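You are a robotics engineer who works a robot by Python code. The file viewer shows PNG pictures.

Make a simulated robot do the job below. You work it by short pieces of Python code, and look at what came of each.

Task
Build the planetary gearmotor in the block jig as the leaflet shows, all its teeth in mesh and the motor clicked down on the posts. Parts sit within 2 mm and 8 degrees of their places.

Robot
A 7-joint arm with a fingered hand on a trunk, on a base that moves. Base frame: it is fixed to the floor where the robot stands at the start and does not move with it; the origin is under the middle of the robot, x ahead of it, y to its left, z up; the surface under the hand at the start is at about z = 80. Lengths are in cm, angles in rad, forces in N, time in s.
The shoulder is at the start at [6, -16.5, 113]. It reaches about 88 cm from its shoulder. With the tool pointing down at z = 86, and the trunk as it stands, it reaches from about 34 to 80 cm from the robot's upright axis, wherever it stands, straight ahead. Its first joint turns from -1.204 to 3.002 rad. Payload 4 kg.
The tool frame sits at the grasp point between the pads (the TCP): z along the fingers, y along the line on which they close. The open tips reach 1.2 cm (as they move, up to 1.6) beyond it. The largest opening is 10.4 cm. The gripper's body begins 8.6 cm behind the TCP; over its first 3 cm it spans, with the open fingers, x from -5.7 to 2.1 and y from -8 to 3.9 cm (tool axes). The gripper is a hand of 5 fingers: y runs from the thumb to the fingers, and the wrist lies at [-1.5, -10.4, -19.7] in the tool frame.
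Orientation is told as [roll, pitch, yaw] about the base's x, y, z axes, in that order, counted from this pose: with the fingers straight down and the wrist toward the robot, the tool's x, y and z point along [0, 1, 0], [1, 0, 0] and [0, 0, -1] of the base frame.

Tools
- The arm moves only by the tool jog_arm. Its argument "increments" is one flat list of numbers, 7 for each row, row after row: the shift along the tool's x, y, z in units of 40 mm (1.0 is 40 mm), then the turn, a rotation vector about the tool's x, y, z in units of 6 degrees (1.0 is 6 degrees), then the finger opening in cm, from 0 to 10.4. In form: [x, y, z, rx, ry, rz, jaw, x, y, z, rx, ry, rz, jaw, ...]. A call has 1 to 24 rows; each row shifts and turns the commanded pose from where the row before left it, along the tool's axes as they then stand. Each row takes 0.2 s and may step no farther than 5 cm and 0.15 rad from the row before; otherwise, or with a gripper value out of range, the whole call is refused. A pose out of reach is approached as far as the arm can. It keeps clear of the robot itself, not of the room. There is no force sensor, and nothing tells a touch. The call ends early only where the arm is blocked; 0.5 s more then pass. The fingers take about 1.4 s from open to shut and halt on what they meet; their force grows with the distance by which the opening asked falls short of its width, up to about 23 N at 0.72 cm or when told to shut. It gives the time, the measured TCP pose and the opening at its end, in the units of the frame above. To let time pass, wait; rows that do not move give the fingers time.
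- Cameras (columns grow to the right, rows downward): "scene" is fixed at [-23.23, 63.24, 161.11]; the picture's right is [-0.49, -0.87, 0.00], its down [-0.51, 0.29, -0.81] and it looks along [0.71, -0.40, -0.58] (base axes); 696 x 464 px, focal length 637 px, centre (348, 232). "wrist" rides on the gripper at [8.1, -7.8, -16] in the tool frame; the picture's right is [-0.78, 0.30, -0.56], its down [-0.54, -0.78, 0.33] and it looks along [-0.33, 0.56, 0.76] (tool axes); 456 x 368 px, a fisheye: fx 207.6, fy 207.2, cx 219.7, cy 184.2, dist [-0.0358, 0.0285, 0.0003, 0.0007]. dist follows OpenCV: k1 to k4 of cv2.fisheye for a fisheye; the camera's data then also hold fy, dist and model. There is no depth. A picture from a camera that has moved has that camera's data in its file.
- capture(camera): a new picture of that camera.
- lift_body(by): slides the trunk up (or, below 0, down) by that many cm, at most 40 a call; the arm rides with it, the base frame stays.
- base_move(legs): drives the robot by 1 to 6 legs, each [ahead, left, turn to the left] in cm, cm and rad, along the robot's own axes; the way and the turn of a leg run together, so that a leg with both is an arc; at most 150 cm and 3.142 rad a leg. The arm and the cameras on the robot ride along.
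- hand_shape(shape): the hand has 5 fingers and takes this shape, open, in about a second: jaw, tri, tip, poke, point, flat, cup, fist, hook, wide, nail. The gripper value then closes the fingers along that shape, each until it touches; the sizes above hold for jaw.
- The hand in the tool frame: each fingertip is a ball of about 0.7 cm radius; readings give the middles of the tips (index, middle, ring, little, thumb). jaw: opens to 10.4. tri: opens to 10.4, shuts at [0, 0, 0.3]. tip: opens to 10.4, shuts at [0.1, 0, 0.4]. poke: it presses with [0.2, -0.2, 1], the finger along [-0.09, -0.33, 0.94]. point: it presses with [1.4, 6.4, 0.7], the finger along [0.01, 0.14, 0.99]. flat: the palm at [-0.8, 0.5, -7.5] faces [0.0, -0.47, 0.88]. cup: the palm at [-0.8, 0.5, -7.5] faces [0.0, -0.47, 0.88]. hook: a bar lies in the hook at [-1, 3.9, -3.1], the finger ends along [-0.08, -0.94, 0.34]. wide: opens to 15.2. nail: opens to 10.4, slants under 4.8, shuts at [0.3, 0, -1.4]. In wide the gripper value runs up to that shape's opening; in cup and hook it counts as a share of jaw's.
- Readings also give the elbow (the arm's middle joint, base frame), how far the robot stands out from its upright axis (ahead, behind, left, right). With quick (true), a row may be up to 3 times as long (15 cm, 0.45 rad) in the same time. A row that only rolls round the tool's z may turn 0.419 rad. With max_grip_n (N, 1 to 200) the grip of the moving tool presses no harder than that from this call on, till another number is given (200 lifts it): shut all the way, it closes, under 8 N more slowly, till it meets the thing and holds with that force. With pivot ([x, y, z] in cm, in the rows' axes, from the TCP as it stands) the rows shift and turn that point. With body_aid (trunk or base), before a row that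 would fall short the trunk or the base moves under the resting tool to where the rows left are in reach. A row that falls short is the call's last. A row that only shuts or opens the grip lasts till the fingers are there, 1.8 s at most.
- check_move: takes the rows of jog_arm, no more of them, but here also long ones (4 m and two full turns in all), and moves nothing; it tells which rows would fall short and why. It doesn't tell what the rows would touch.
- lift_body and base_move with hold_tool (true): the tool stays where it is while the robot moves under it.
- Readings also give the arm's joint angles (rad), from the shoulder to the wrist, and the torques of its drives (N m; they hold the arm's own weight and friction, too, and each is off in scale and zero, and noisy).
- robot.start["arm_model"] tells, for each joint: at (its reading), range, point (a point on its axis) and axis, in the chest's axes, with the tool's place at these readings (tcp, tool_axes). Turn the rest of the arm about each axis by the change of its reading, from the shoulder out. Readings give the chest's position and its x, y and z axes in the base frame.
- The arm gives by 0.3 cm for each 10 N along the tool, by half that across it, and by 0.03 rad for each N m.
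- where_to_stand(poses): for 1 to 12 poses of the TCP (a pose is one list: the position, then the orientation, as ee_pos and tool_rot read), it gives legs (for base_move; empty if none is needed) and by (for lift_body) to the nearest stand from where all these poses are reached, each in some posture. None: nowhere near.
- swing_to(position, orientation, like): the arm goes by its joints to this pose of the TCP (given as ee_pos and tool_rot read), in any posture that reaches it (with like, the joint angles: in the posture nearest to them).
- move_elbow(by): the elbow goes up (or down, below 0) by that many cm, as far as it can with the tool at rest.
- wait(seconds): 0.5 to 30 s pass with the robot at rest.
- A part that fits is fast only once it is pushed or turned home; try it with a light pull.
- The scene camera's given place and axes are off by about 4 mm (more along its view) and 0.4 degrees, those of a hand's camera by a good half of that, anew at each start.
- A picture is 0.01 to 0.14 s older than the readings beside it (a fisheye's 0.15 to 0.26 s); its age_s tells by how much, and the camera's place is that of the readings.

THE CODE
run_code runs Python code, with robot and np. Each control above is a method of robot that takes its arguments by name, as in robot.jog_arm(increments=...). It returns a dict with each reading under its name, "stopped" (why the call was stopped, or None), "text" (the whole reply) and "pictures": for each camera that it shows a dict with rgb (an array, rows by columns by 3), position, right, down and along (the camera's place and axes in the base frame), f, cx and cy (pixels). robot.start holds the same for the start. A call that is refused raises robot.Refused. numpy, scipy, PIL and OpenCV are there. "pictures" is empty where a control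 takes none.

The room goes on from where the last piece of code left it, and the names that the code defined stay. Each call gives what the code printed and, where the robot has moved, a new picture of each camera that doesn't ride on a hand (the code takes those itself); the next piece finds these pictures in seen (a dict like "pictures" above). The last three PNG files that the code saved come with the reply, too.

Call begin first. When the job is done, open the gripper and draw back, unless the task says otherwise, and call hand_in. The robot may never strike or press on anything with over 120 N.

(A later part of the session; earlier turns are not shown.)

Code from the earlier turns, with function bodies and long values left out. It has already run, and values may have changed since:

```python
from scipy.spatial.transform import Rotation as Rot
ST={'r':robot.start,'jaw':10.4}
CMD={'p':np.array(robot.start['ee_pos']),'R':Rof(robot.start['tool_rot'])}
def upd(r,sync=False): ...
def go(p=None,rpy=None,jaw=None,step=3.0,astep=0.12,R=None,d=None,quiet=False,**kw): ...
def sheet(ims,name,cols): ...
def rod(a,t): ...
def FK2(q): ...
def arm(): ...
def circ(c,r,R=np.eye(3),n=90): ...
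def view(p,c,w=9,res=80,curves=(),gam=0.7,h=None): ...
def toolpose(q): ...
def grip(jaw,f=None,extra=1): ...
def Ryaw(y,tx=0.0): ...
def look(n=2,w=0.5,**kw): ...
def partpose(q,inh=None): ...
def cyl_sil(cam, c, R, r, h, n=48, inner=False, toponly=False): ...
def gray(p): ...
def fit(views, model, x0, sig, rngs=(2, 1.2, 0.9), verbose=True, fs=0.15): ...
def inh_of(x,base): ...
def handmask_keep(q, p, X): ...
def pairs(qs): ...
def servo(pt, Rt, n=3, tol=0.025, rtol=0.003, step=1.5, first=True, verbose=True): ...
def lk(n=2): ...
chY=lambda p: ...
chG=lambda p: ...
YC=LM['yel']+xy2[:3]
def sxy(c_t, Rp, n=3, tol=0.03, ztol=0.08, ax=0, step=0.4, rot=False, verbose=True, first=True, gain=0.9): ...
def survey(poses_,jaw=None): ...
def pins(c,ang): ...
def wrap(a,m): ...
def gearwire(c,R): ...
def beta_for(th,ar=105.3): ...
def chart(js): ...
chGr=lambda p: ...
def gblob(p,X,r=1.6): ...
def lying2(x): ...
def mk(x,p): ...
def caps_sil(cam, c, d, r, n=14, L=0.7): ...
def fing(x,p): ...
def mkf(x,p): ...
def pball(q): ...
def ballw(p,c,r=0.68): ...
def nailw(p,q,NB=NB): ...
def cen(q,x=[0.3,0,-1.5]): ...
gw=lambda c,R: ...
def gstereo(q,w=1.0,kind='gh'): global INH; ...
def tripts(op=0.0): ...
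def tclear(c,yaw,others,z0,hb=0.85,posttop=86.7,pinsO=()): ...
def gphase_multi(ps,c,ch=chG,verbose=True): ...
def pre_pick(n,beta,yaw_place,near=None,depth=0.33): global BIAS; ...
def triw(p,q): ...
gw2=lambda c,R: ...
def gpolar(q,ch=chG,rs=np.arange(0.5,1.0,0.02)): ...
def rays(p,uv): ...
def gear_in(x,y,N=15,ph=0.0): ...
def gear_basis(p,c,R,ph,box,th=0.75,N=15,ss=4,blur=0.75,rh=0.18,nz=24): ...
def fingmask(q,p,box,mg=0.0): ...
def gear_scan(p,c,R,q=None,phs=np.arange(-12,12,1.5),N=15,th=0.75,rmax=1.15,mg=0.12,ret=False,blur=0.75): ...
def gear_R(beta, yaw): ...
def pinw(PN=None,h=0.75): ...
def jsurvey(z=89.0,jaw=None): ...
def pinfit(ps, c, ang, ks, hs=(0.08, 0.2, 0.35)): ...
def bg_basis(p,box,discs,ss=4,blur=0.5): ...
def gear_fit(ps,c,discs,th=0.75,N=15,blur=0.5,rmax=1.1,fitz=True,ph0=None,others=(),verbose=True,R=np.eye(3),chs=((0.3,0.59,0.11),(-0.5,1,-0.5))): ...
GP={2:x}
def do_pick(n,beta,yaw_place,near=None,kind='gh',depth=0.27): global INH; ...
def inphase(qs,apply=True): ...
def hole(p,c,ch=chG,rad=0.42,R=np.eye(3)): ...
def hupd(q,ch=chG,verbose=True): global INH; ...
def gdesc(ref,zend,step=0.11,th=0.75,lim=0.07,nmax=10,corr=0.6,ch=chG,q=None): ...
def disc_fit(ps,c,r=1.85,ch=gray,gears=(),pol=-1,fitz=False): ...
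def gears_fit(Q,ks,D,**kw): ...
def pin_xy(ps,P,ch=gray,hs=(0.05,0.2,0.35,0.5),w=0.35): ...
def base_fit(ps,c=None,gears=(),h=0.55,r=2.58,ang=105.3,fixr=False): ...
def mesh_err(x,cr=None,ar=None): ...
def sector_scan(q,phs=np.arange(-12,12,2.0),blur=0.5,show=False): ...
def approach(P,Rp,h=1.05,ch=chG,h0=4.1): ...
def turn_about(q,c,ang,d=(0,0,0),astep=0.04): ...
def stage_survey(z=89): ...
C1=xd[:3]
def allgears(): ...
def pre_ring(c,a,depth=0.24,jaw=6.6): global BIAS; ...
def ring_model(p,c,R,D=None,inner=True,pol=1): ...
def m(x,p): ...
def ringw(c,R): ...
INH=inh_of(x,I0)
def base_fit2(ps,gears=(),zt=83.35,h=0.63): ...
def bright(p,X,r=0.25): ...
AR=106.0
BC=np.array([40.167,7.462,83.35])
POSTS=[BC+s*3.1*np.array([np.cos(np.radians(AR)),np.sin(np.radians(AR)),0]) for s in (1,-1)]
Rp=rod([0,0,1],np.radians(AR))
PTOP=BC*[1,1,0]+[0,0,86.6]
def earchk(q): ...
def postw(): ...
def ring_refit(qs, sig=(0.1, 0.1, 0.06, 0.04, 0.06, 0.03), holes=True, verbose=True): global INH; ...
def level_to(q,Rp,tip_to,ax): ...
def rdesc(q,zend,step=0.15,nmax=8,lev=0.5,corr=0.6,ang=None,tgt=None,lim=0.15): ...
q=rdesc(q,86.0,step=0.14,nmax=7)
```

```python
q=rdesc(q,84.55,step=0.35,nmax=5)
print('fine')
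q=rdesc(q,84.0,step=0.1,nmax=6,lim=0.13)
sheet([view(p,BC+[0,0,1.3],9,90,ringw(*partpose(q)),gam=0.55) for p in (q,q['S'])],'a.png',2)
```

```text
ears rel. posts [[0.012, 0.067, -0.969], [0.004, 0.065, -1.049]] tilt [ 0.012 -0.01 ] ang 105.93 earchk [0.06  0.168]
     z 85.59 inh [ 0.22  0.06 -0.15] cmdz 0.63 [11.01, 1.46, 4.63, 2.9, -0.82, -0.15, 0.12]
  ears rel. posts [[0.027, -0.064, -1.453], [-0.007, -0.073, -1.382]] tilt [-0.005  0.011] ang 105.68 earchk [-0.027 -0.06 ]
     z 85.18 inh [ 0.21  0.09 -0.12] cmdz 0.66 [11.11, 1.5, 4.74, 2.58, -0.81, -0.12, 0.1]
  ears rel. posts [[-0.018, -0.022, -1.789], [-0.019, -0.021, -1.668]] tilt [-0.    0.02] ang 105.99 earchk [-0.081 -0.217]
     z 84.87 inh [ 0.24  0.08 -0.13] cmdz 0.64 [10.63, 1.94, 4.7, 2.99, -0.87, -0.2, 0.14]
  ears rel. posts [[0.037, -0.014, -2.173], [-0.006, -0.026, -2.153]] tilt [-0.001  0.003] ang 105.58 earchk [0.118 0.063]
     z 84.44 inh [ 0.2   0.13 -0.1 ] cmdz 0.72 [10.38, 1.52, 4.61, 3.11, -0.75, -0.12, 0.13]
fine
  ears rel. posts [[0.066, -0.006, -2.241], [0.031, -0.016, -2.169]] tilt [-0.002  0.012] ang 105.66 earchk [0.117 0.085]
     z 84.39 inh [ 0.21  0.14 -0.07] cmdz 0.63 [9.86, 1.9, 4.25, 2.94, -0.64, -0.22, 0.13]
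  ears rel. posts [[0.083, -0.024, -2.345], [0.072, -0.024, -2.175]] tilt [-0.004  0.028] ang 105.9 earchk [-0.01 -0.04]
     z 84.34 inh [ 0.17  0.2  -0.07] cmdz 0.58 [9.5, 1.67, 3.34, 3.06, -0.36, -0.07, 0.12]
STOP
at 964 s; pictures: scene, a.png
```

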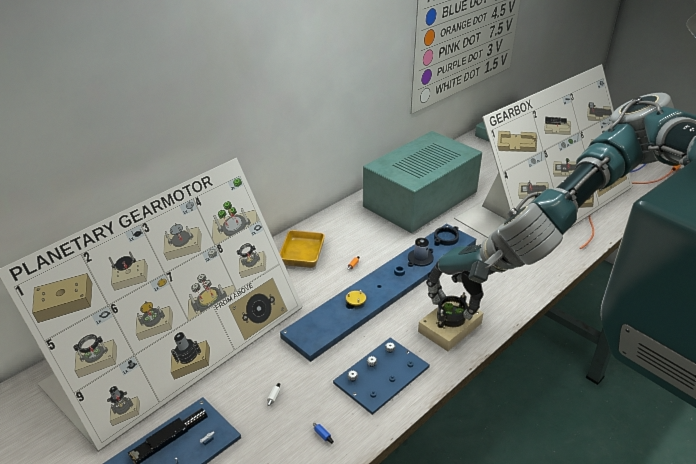

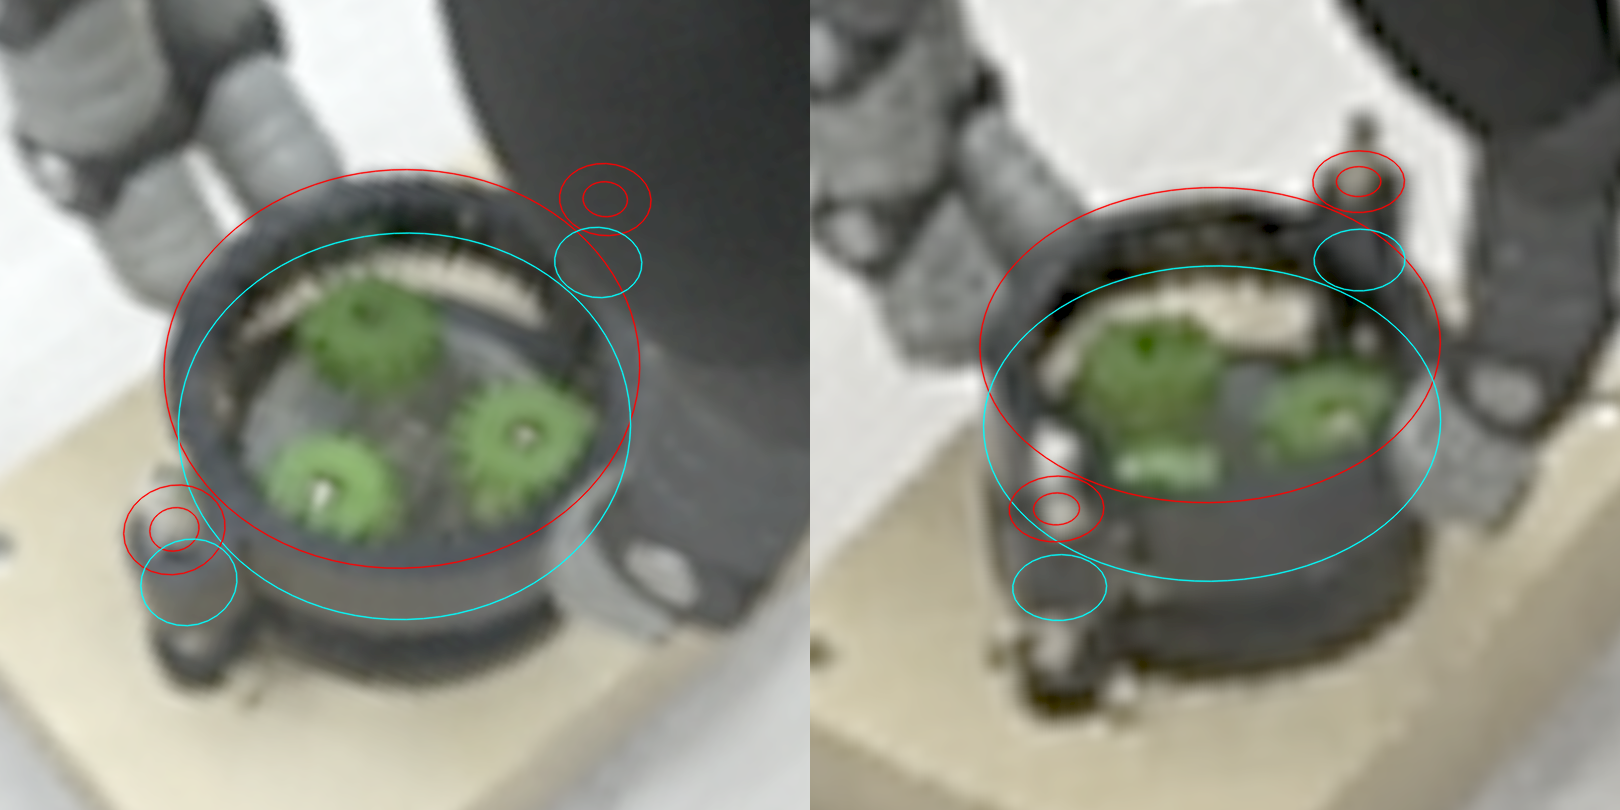

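```python
INH_r=dict(INH);INH={'p':np.array([0.23,0.07,-0.14]),'R':INH['R']}
def state(tag=''):
    q=look(1,0.5);q['ft']=ST['r']['fingertips'];t,R=toolpose(q);c,Rr=partpose(q)
    print(tag,'c',(c-BC).round(2),'yaw',round(np.degrees(np.arctan2(R[1,1],R[0,1]))+90,1),'cmdz',round(CMD['p'][2]-t[2],2),ST['r']['joint torques']);return q
q=state()
for ang in (2.5,-5,5,-5,2.5):
    c,R=partpose(q);turn_about(q,c,np.radians(ang),astep=0.02);q=state(str(ang))
q=lk(3)
sheet([view(p,BC+[0,0,1.3],9,90,ringw(*partpose(q)),gam=0.55) for p in (q,q['S'])],'a.png',2)
```

```text
c [-0.08  0.03  2.26] yaw 107.0 cmdz 0.58 [9.54, 1.86, 3.55, 3.02, -0.32, -0.06, 0.1]
2.5 c [-0.05  0.03  2.22] yaw 109.3 cmdz 0.63 [9.13, 1.4, 3.3, 3.53, -0.27, 0.24, 0.1]
-5 c [-0.07 -0.01  2.28] yaw 104.9 cmdz 0.57 [10.25, 1.38, 3.74, 2.5, -0.52, -0.24, 0.13]
5 c [-0.    0.02  2.29] yaw 109.7 cmdz 0.56 [9.71, 1.58, 4.43, 3.15, -0.59, 0.09, 0.1]
-5 c [-0.11  0.06  2.29] yaw 104.9 cmdz 0.55 [9.87, 1.41, 3.87, 3.31, -0.49, -0.05, 0.15]
2.5 c [-0.06  0.02  2.29] yaw 107.0 cmdz 0.55 [10.01, 2.27, 4.0, 2.8, -0.57, -0.14, 0.12]
at 973 s; pictures: scene, a.png
```

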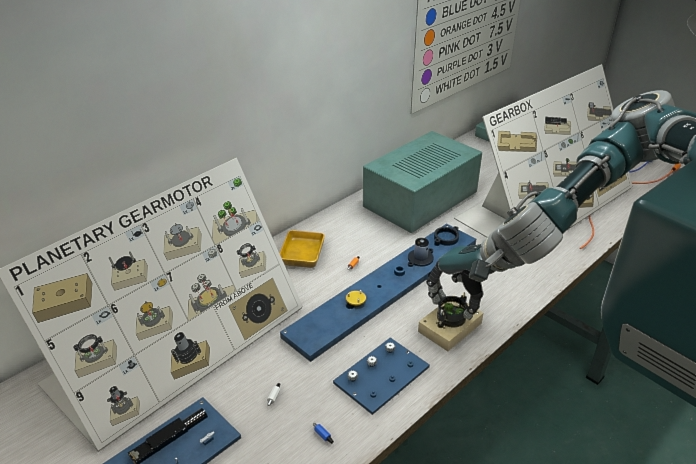

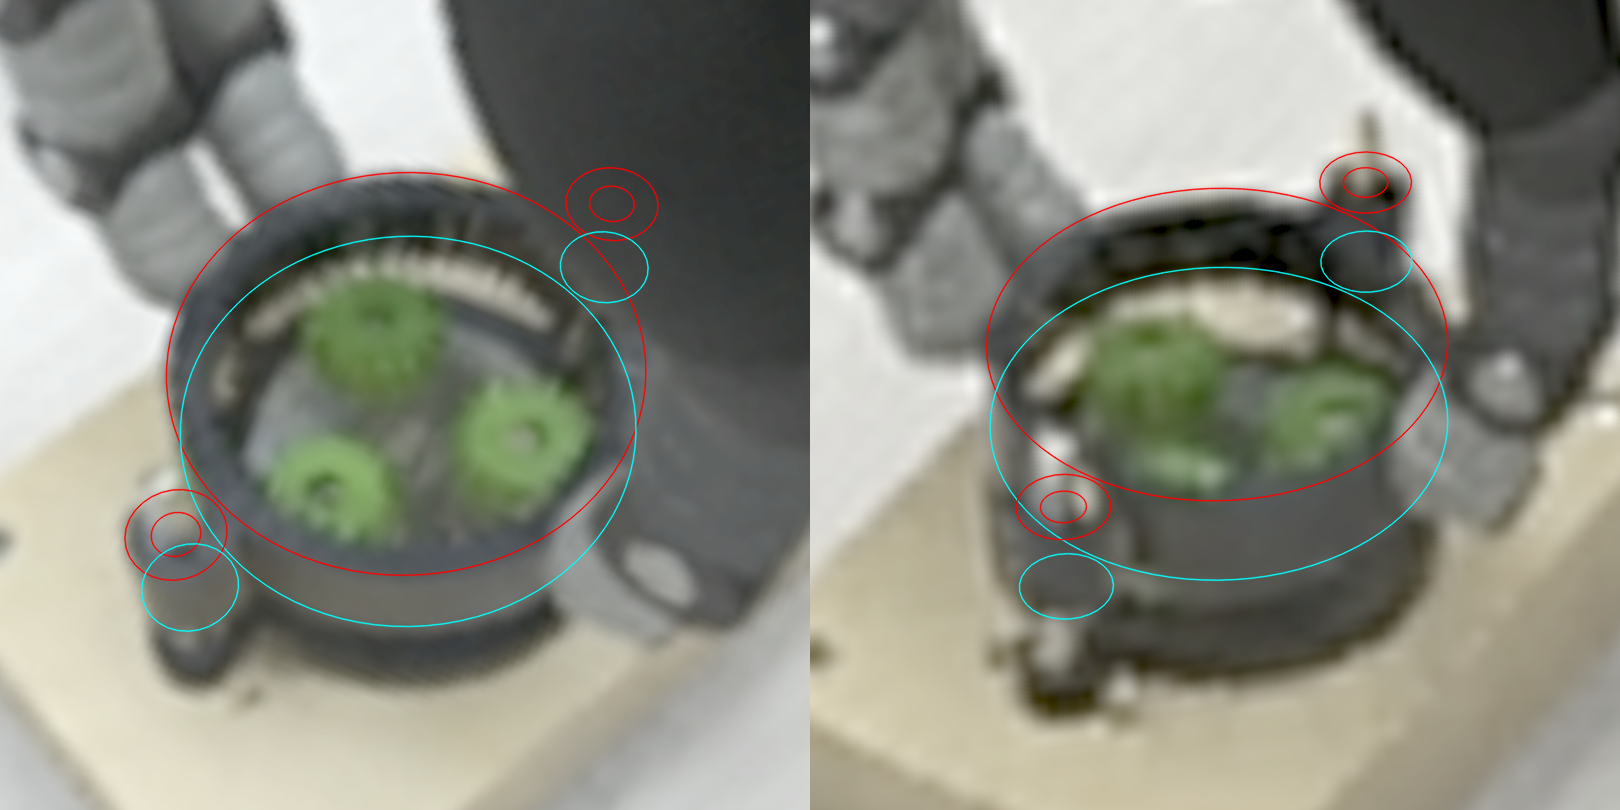

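```python
qa=q
go(d=[0,0,0.4],step=0.2,quiet=True);state();q=lk(6)
ov=lambda: sum([gw(x[:3],np.eye(3))[:2] for x in GP.values()],[])+[(circ(C1,1.83),(0,255,255))]
sheet([view(p,BC+[0,0,1.0],6,130,ov(),gam=0.55) for p in (qa,qa['S'],q,q['S'])],'a.png',2)
```

```text
c [-0.08  0.02  2.7 ] yaw 107.0 cmdz 0.54 [10.25, 1.64, 4.46, 3.04, -0.66, -0.09, 0.09]
at 975 s; pictures: scene, a.png
```

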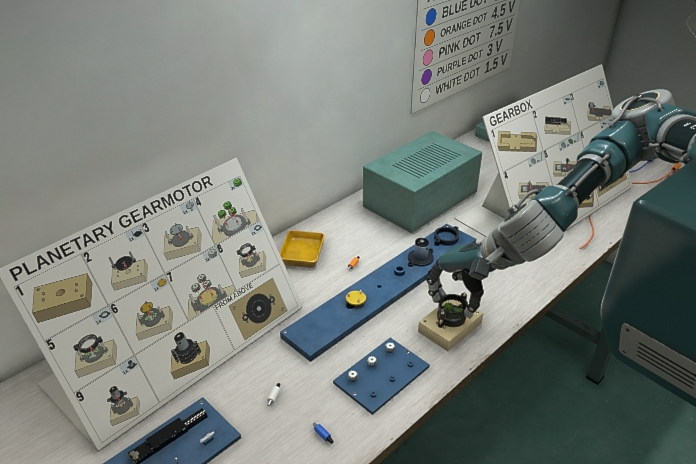

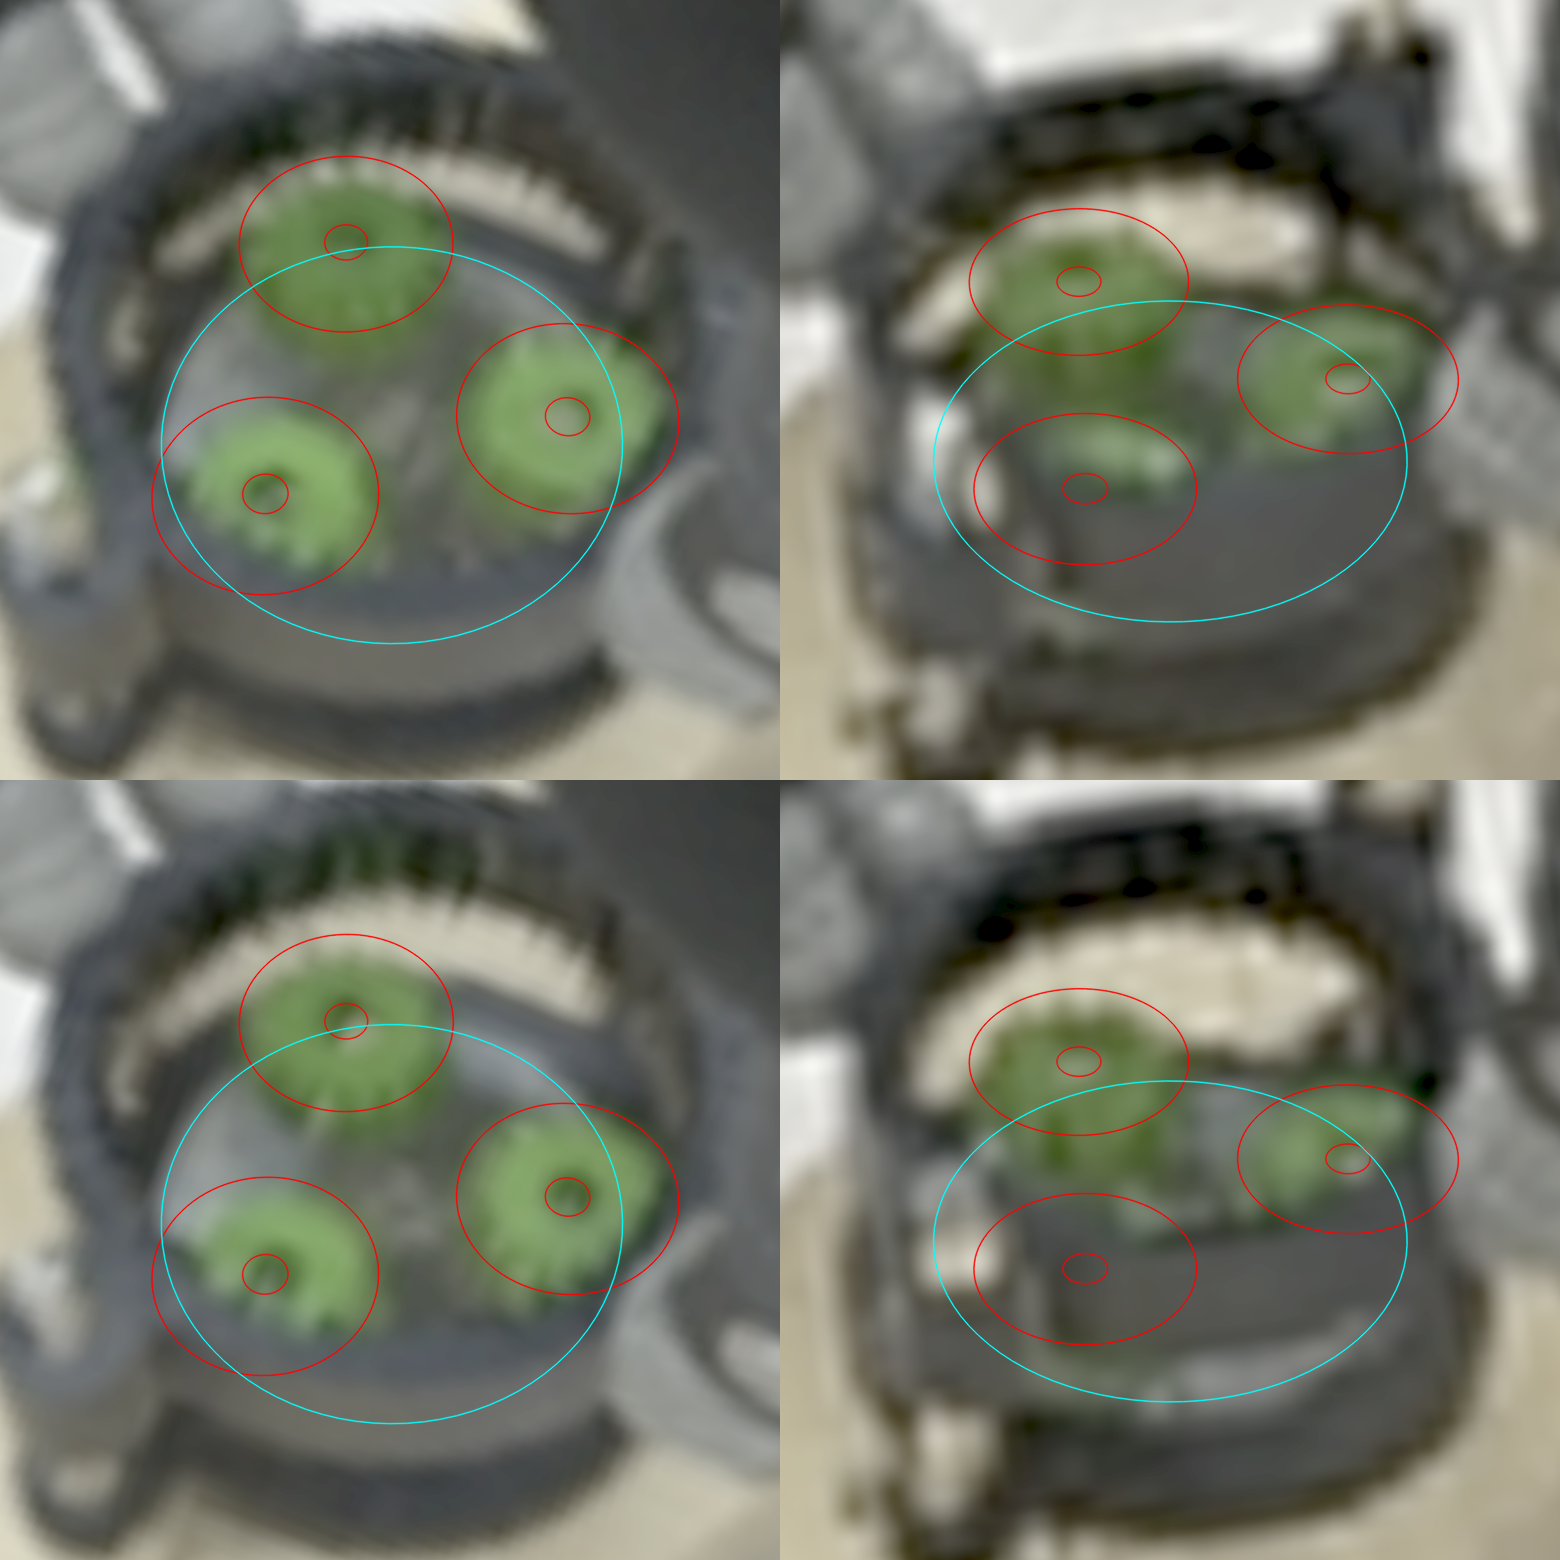

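```python
def jac():
    r=ST['r'];pts,axs,tcp,_=FK2(r['joint angles']);A=np.array(r['chest axes']);pts=(pts-tcp)@A;axs=axs@A
    return np.c_[np.cross(axs,-pts/100),axs]   # rows: joints; columns: force N, moment N m about the TCP
SIGT=np.array([0.33,0.35,0.14,0.18,0.04,0.05,0.025])
def wrench(tq,tq0,sm=0.15):
    J=jac();A=np.r_[J/SIGT[:,None],np.c_[np.zeros((3,3)),np.eye(3)/sm]];b=np.r_[-(np.array(tq)-np.array(tq0))/SIGT,0,0,0]
    w=np.linalg.lstsq(A,b,rcond=None)[0];return w*[1,1,1,100,100,100]
J=jac();print(J.round(2));A=np.r_[J/SIGT[:,None],np.c_[np.zeros((3,3)),np.eye(3)/0.15]];print('sd',np.sqrt(np.diag(np.linalg.inv(A.T@A))).round(2))
free=np.mean([[10.99,1.5,4.71,2.5,-0.84,-0.25,0.14],[10.66,1.36,4.68,2.68,-0.89,-0.13,0.13],[10.35,2.2,4.61,2.79,-0.8,-0.11,0.08],[10.63,2.06,4.76,2.78,-0.8,-0.2,0.11],[10.86,2.0,4.72,2.76,-0.81,-0.1,0.13],[11.01,1.46,4.63,2.9,-0.82,-0.15,0.12],[11.11,1.5,4.74,2.58,-0.81,-0.12,0.1],[10.63,1.94,4.7,2.99,-0.87,-0.2,0.14]],0)
for tq in ([10.38,1.52,4.61,3.11,-0.75,-0.12,0.13],[9.86,1.9,4.25,2.94,-0.64,-0.22,0.13],[9.5,1.67,3.34,3.06,-0.36,-0.07,0.12],[9.13,1.4,3.3,3.53,-0.27,0.24,0.1],[10.25,1.38,3.74,2.5,-0.52,-0.24,0.13],[9.71,1.58,4.43,3.15,-0.59,0.09,0.1],[9.87,1.41,3.87,3.31,-0.49,-0.05,0.15],[10.01,2.27,4.0,2.8,-0.57,-0.14,0.12],[10.25,1.64,4.46,3.04,-0.66,-0.09,0.09]):
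    print(wrench(tq,free).round(1),wrench(tq,free,0.02).round(1)[:3])
```

```text
[[ 0.35  0.07  0.35  0.2  -0.98 -0.  ]
 [ 0.21 -0.41 -0.04 -0.32 -0.07 -0.95]
 [ 0.23  0.22  0.33  0.82 -0.51 -0.24]
 [-0.38  0.14  0.14  0.43  0.29  0.85]
 [-0.18 -0.07 -0.1  -0.26  0.95 -0.19]
 [-0.09  0.2   0.01  0.73  0.32  0.6 ]
 [ 0.    0.04  0.01  0.57  0.2  -0.8 ]]
sd [0.45 0.65 0.55 0.12 0.1  0.07]
[ 0.9  0.  -0.3  0.   5.7  2.7] [ 0.7  0.1 -0.3]
[ 0.9  0.6  0.6 -3.6  7.3  4.1] [0.7 0.5 0.5]
[ 1.8  0.3  2.7 -7.7 12.   2.2] [1.4 0.1 2.5]
[  2.6  -0.4   2.8 -10.5  10.6  -5.6] [ 2.2 -0.9  2.7]
[0.5 0.  2.3 4.6 4.  8.2] [0.3 0.3 2.2]
[ 1.  -0.5  0.7 -1.  -3.6 -4.8] [ 1.2 -0.6  0.8]
[ 1.9  0.1  1.1 -4.9 11.6  5. ] [ 1.5 -0.   1. ]
[ 0.7  0.6  1.4 -9.9  1.  -1.9] [0.6 0.2 1.5]
[ 0.8  0.1  0.2  1.2 -0.4 -2. ] [0.9 0.1 0.1]
at 975 s; pictures: none, as the robot has not moved
```

```python
def fstate(tag='',n=2):
    T=[]
    for i in range(n): upd(robot.wait(seconds=0.5));T.append(ST['r']['joint torques'])
    q=look(1,0);q['ft']=ST['r']['fingertips'];t,R=toolpose(q);c,Rr=partpose(q);w=wrench(np.mean(T,0),free,0.06);q['w']=w
    print(tag,'c',(c-BC).round(2),'yaw',round(np.degrees(np.arctan2(R[1,1],R[0,1]))+90,1),'cmdz',round(CMD['p'][2]-t[2],2),'F',w[:3].round(1),'M',w[3:].round(0));return q
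q=fstate()
for i in range(9):
    c,R=partpose(q);e=(BC-c)*0.7;go(d=[e[0],e[1],-0.12],quiet=True);q=fstate()
    if q['w'][2]>3.5: break
q=lk(4)
sheet([view(p,BC+[0,0,1.0],8,100,ov(),gam=0.55) for p in (q,q['S'])],'a.png',2)
```

```text
c [-0.09  0.01  2.7 ] yaw 107.0 cmdz 0.54 F [ 0.8 -0.1 -0.2] M [-1.  1. -4.]
 c [-0.04  0.    2.52] yaw 107.0 cmdz 0.6 F [ 0.6  0.1 -0.1] M [-1.  2. -1.]
 c [-0.04 -0.02  2.41] yaw 107.0 cmdz 0.6 F [ 0.5  0.2 -0.3] M [-2. -1.  1.]
 c [0.   0.03 2.29] yaw 107.0 cmdz 0.59 F [ 0.9 -0.4 -0.4] M [-1.  5. -1.]
 c [0.02 0.01 2.15] yaw 107.0 cmdz 0.61 F [ 0.5  0.2 -0.3] M [-3.  3.  2.]
 c [ 0.05 -0.01  2.01] yaw 107.1 cmdz 0.64 F [ 0.2  0.3 -0.3] M [-1.  1. -1.]
 c [-0.01  0.01  1.96] yaw 107.0 cmdz 0.56 F [ 1.1  0.2 -0.9] M [-0.  3. -1.]
 c [ 0.02 -0.    1.78] yaw 107.1 cmdz 0.63 F [ 0.3  0.  -0.2] M [-2.  1.  0.]
 c [ 0.   -0.01  1.68] yaw 107.0 cmdz 0.6 F [ 0.9  0.5 -1.1] M [-2.  2. -1.]
 c [-0.02 -0.01  1.52] yaw 107.0 cmdz 0.64 F [ 1.   0.7 -1.1] M [-1.  1. -3.]
at 994 s; pictures: scene, a.png
```

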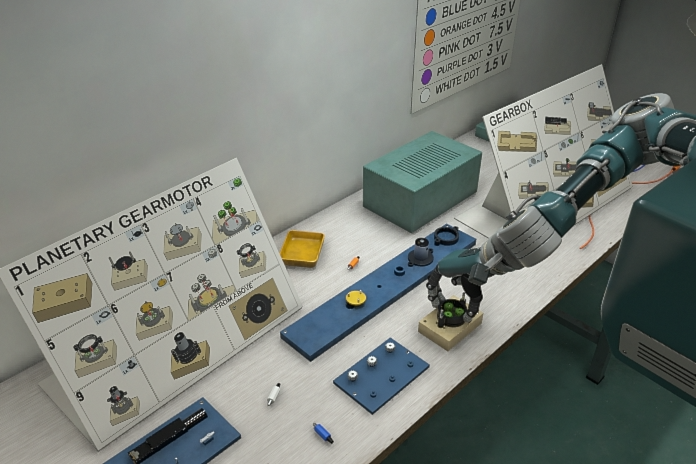

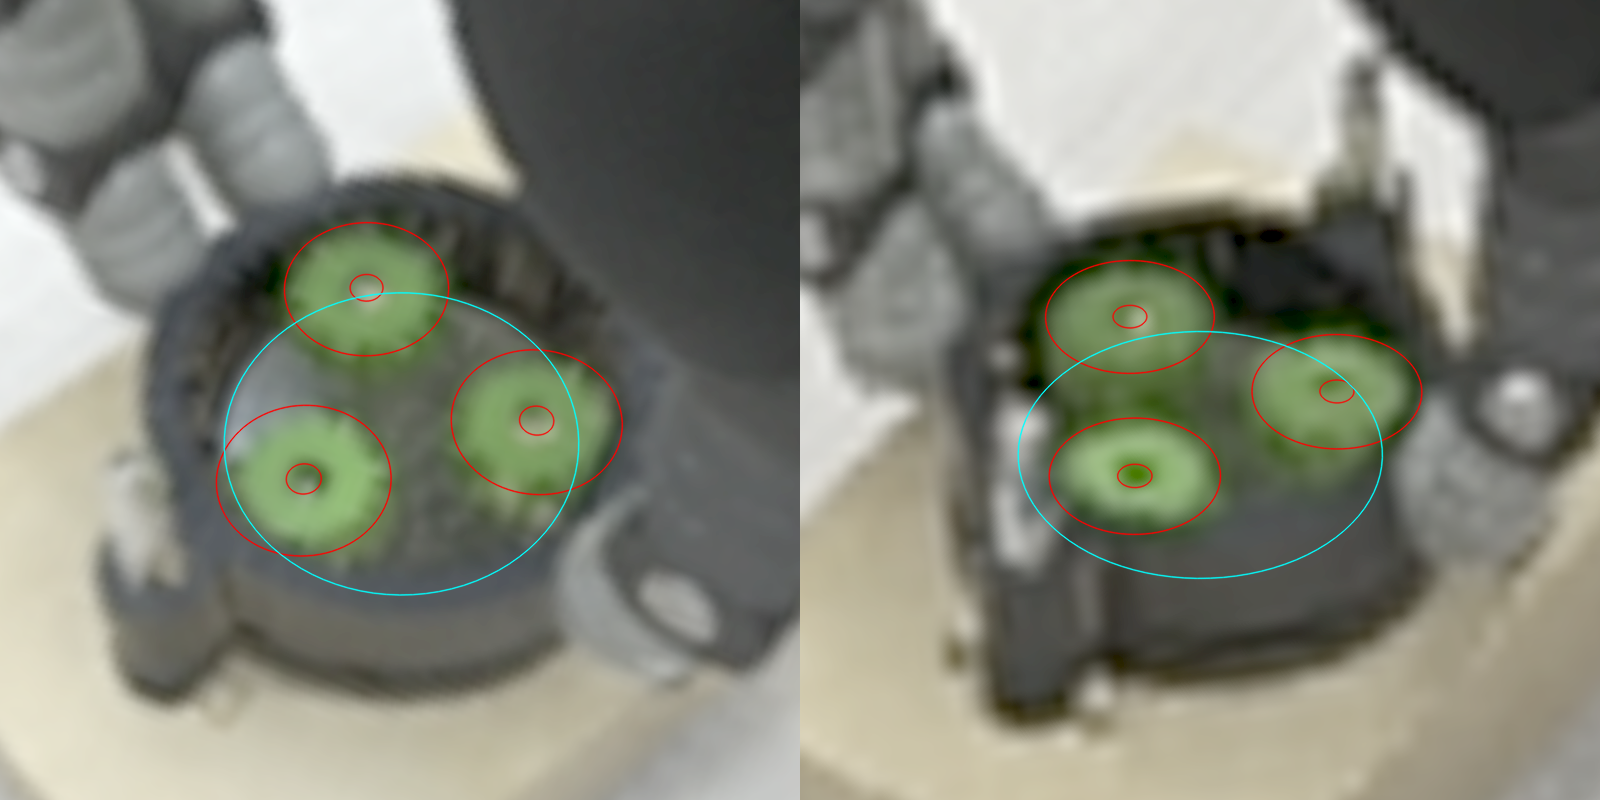

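```python
for i in range(6):
    c,R=partpose(q);e=(BC-c)*0.7;go(d=[e[0],e[1],-0.1],quiet=True);q=fstate()
    if q['w'][2]>2.0: break
q=lk(4)
sheet([view(p,BC+[0,0,1.0],8,100,ringw(BC+[0,0,1.2],rod([0,0,1],np.radians(AR))),gam=0.55) for p in (q,q['S'])],'a.png',2)
```

```text
c [ 0.   -0.04  1.39] yaw 107.0 cmdz 0.68 F [0.4 0.4 0. ] M [-4.  2.  2.]
 c [0.02 0.03 1.3 ] yaw 107.1 cmdz 0.66 F [ 0.6  0.3 -0.3] M [-4.  6.  0.]
 c [0.   0.02 1.22] yaw 107.1 cmdz 0.65 F [ 1.   0.4 -0.7] M [-4.  4. -1.]
 c [-0.03  0.01  1.22] yaw 107.1 cmdz 0.54 F [1.1 0.1 0.6] M [-0.  2. -3.]
 c [0.   0.01 1.2 ] yaw 107.1 cmdz 0.47 F [-0.1  0.4  2.9] M [-2.  2. -1.]
at 1003 s; pictures: scene, a.png
```

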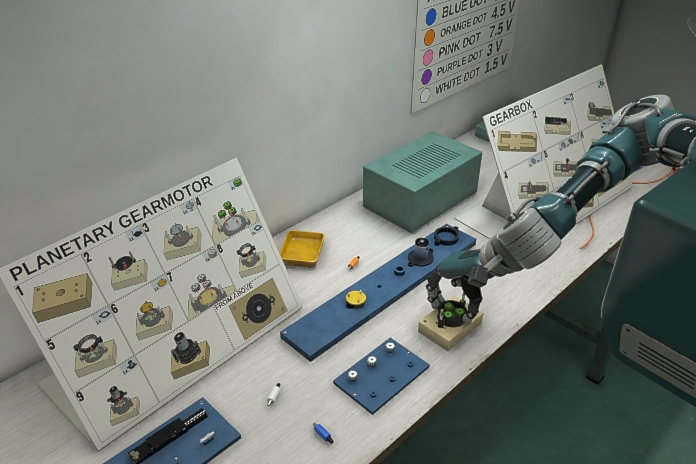

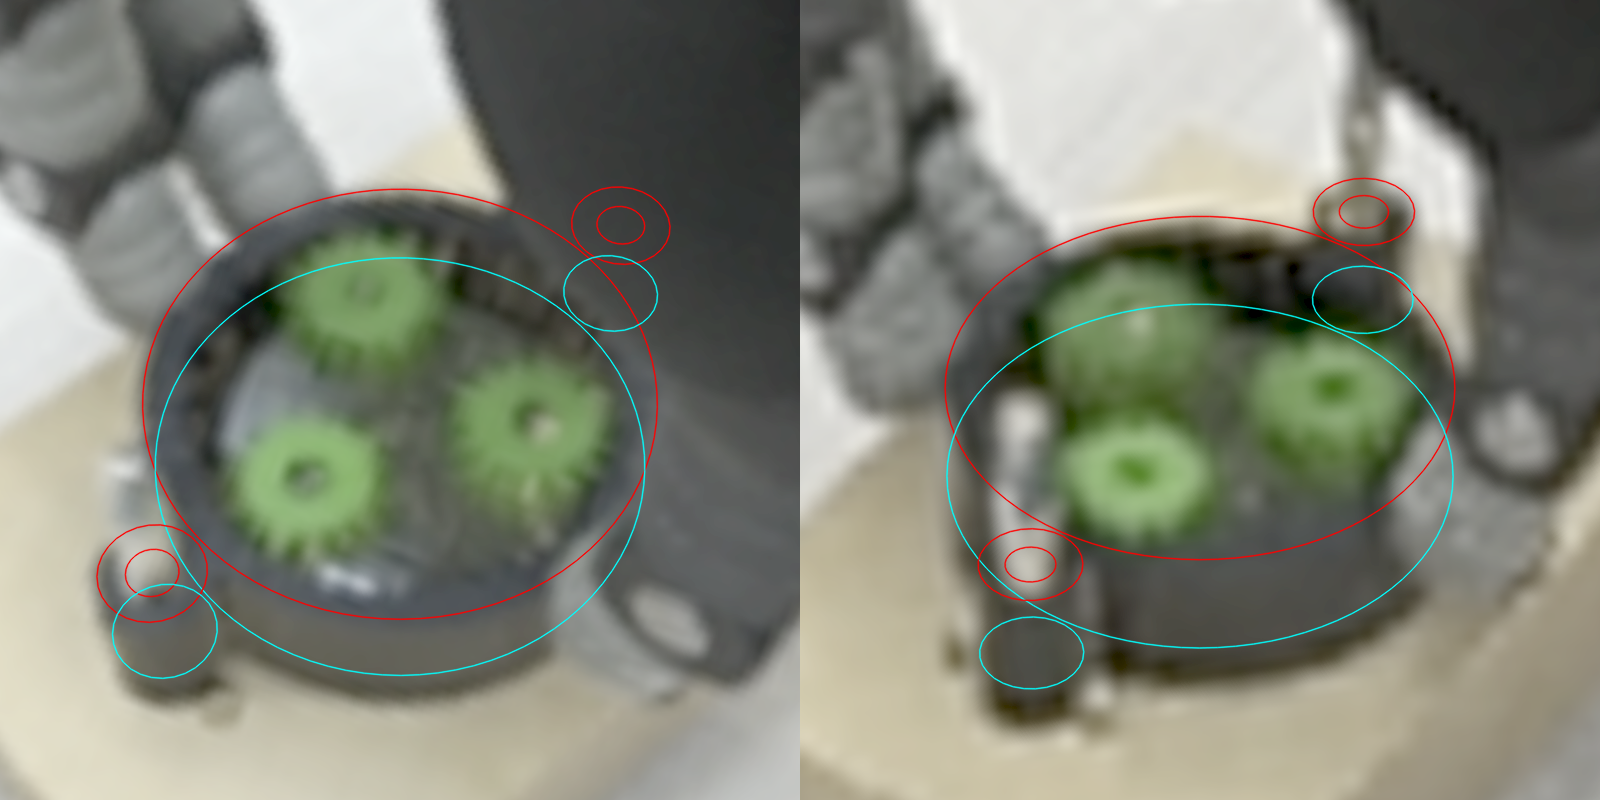

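```python
go(d=[0,0,0.12],quiet=True);grip(6.0,None,2);go(d=[0,0,1.5],step=0.5,quiet=True);go(d=[0,0,3.5],quiet=True);grip(1.5,None,2)
Q=stage_survey(89.3);QJ=Q
RT=BC+[0,0,1.05]
D1=[(C1,1.83)]
gears_fit(Q,(0,1,2),D1);gears_fit(Q,(0,1,2),D1);print({k:mesh_err(x) for k,x in GP.items()})
sheet([view(p,BC+[0,0,1.0],8,85,allgears(),gam=0.7) for p in Q],'a.png',2)
```

```text
w 5.97 [[0.96, 3.6, 0.37], [-0.8, 3.68, 0.45], [-2.47, -0.77, -5.58], [-3.57, -0.78, -6.19], [0.05, -3.79, 0.29]] None
w 1.36 [[0.81, 1.41, 0.33], [-0.79, 1.46, 0.44], [-2.44, -0.74, -5.52], [-3.57, -0.78, -6.19], [0.0, -1.52, 0.29]] None
  centre [39.727  8.709 84.418] phase 17.3 per view [17.5 17.7 16.5 17.3] [0.08 0.13 0.1  0.09] cost [0.89 0.89 0.75 0.81]
0 r 1.364 ang 110.3 z 0.838
  centre [39.358  6.378 84.342] phase 10.1 per view [10.  10.9  9.2 10.5] [0.09 0.07 0.08 0.1 ] cost [0.82 0.85 0.83 0.86]
1 r 1.347 ang 111.3 z 0.762
  centre [41.52   7.211 84.408] phase 16.0 per view [16.2 14.4 16.  17.5] [0.08 0.11 0.07 0.11] cost [0.87 0.91 0.92 1.08]
2 r 1.338 ang 110.6 z 0.828
  centre [39.726  8.711 84.443] phase 17.1 per view [17.2 17.7 16.3 17.2] [0.07 0.12 0.1  0.1 ] cost [0.88 0.88 0.76 0.81]
0 r 1.366 ang 110.3 z 0.863
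  centre [39.354  6.389 84.366] phase 10.2 per view [ 9.8 11.2  9.3 10.3] [0.1  0.09 0.08 0.09] cost [0.83 0.82 0.83 0.85]
1 r 1.341 ang 110.9 z 0.786
  centre [41.502  7.218 84.444] phase 16.1 per view [16.5 15.2 15.7 17. ] [0.08 0.12 0.07 0.12] cost [0.85 0.83 0.92 1.04]
2 r 1.319 ang 110.8 z 0.864
{2: (np.float64(0.009), np.float64(1.357)), 1: (np.float64(0.007), np.float64(1.347)), 0: (np.float64(0.018), np.float64(1.324))}
at 1017 s; pictures: scene, a.png
```

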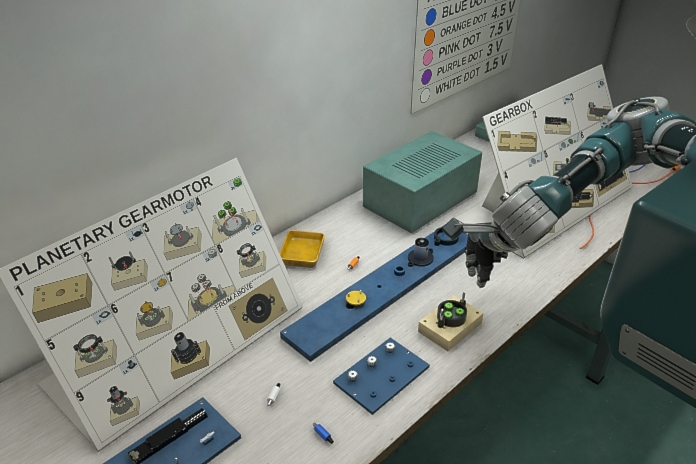

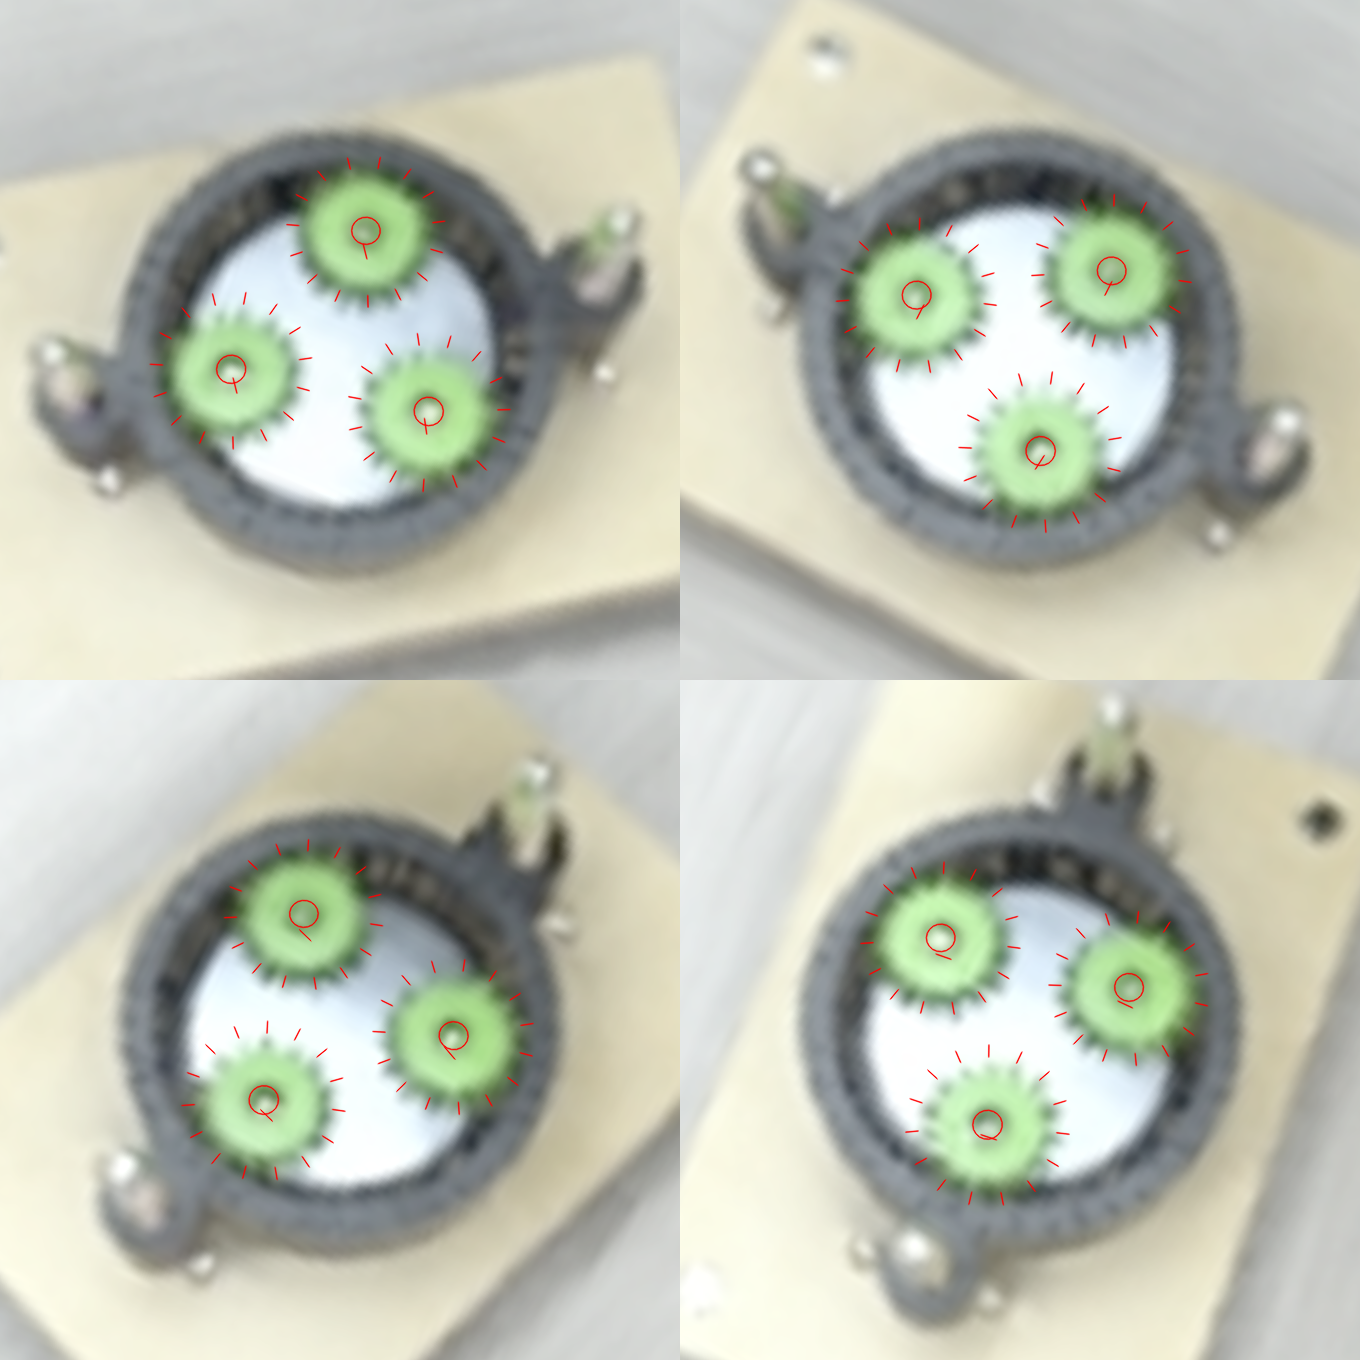

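```python
for k in GP: GP[k][2]=84.36
go([46,10,90],R=Ryaw(0.2),quiet=True)
QY=survey([([54,15,88],0.2),([56,17.5,88],0.8),([52.5,14.5,88],-0.4)]);arm()
def ymodel(p,c,R,r=1.86,h=0.3,q=None):
    X,T,N=cyl_sil(p['position'],c,R,r,h,n=72);keep=np.ones(len(X),bool) if q is None else handmask_keep(q,p,X)
    return [(X,T,N,-1,chY,5,keep)]
x=fit(QY+[QY[1]['S']],lambda x,p:ymodel(p,x[:3],np.eye(3),x[3],x[4]),np.r_[YC,1.86,0.3],[.2,.2,.15,.05,.1]);YC2=x[:3]
print(pinfit(QY,YC2,53,(0,1,2)))
sheet([view(p,YC2,6,100,[circ(YC2,x[3]),(circ(YC2-[0,0,x[4]],x[3]),(0,255,255))]+pinw(pins(YC2,53)),gam=0.9) for p in QY+[QY[1]['S']]],'a.png',2)
```

```text
q [1.286, 0.325, -1.649, 1.672, 0.688, -1.709, 1.988] elbow [40.89, -14.59, 112.14] wrist [ 42.3  17.  107.3] clear leaflet/wall [22.6 36.6]
fit n 288 med 0.098 x [52.865, 19.783, 82.966, 1.85, 0.215] sd [0.005, 0.003, 0.014, 0.003, 0.021]
[np.float64(53.5), np.float64(46.0), np.float64(47.5)]
at 1026 s; pictures: scene, a.png
```

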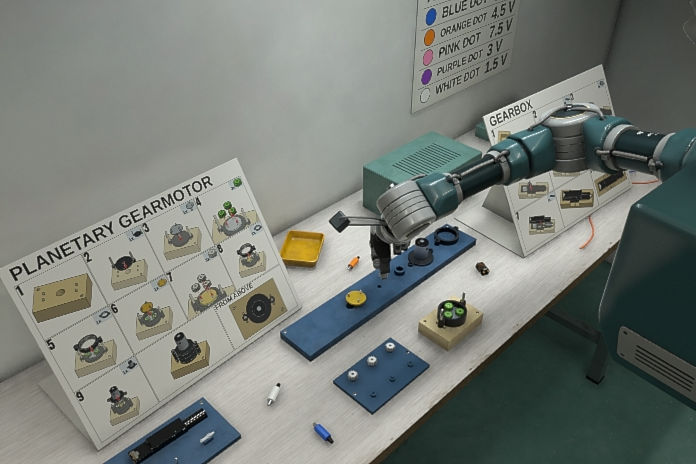

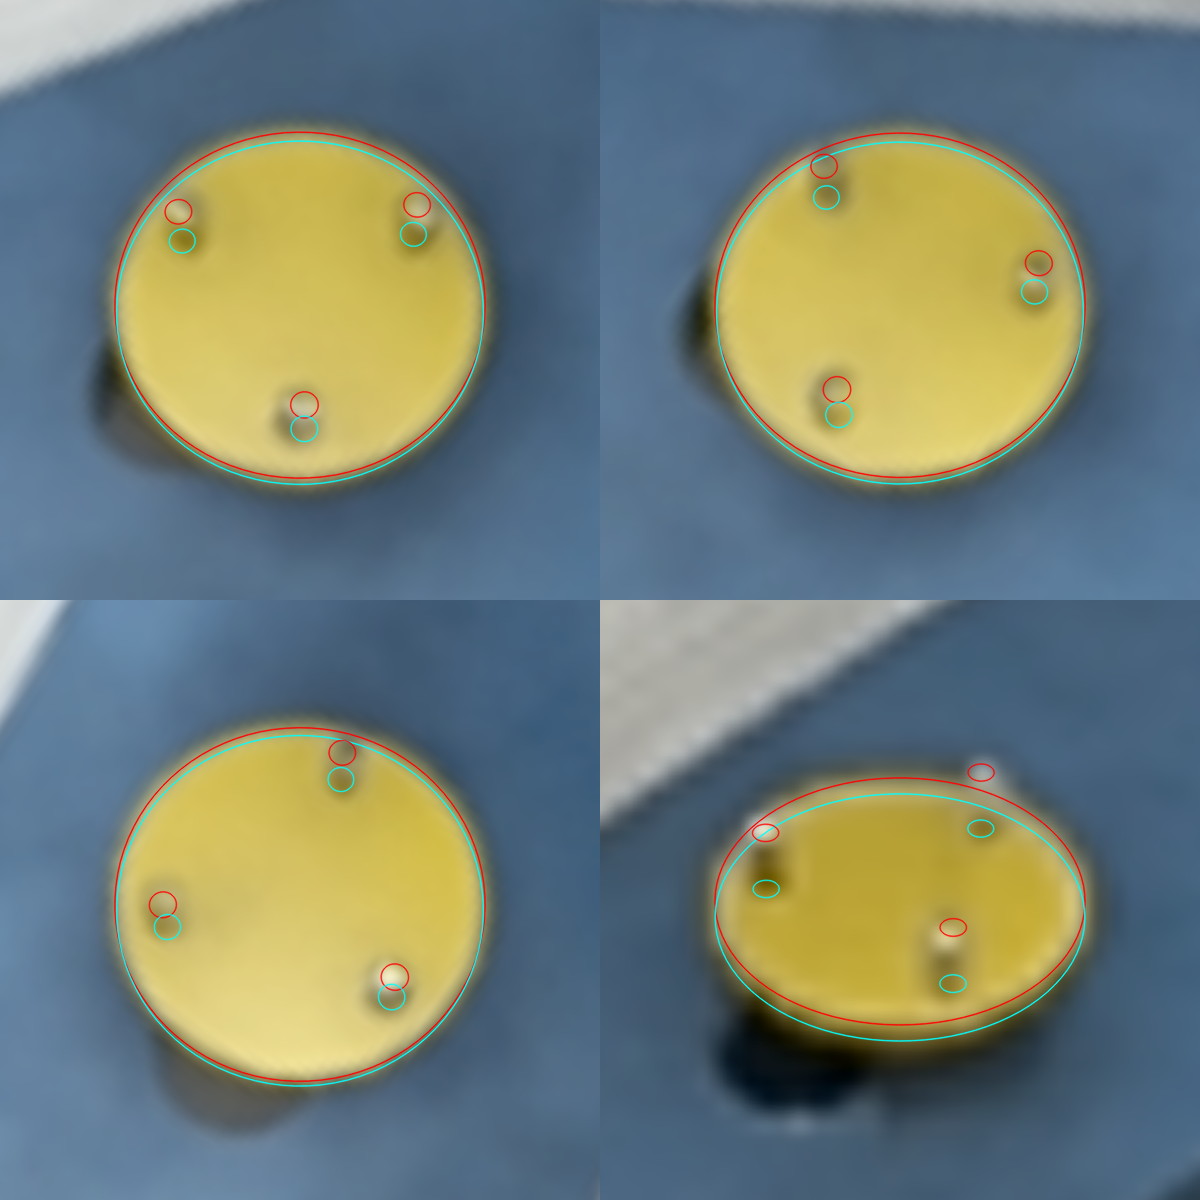

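```python
YC=YC2.copy()
PY=[pin_xy(QY,P,ch=chG) for P in pins(YC,50)];ang=[(np.degrees(np.arctan2(*(P-YC)[1::-1]))-120*k)%360 for k,P in enumerate(PY)];print(np.round(ang,1),[np.linalg.norm(P-YC).round(2) for P in PY]);AY=np.mean(ang)
Rg=Ryaw(-0.45,-0.01);tp=YC-[0,0,0.115]-Rg@[0.19,0.13,0.14]
go([tp[0],tp[1],88],R=Rg,jaw=5.0,quiet=True)
go(tp+[0,0,3.2],quiet=True);q=look(2);BIAS={'p':CMD['p']-toolpose(q)[0],'R':CMD['R']@toolpose(q)[1].T};arm()
q=servo(tp+[0,0,1.4],Rg,n=1,tol=0.07,rtol=0.004,verbose=False)
q=servo(tp,Rg,n=4,tol=0.04,rtol=0.01,step=0.6)
grip(3.95,6,2);q=lk(3);print(toolpose(q)[0]-tp)
yw_=lambda c,R:[circ(c,1.85,R),(circ(c-0.23*R[:,2],1.85,R),(0,255,255))]+[circ(c+R@(P-[0,0,0])+h*R[:,2],0.13,R,12) for P in pins(np.zeros(3),0) for h in (0,0.75)]
sheet([view(p,YC,9,85,triw(p,q)+yw_(YC,rod([0,0,1],np.radians(AY))),gam=0.6) for p in (q,q['S'])],'a.png',2)
```

```text
[51.8 48.7 54.9] [np.float64(1.42), np.float64(1.42), np.float64(1.72)]
q [1.246, 0.15, -1.651, 1.464, 0.67, -1.707, 2.019] elbow [40.21, -9.1, 110.81] wrist [ 42.5  22.6 105.4] clear leaflet/wall [23.7 35. ]
  err [-0.038 -0.097 -0.035] [-0.0032  0.0076 -0.0016]
  err [0.011 0.015 0.013] [ 0.003   0.0019 -0.0013]
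w 3.85 [[0.82, 2.72, 0.41], [-0.86, 2.63, 0.38], [-2.44, -0.74, -5.52], [-3.6, -0.82, -6.09], [0.07, -2.81, 0.24]] None
[-0.01232432 -0.0073218  -0.01224673]
at 1033 s; pictures: scene, a.png
```

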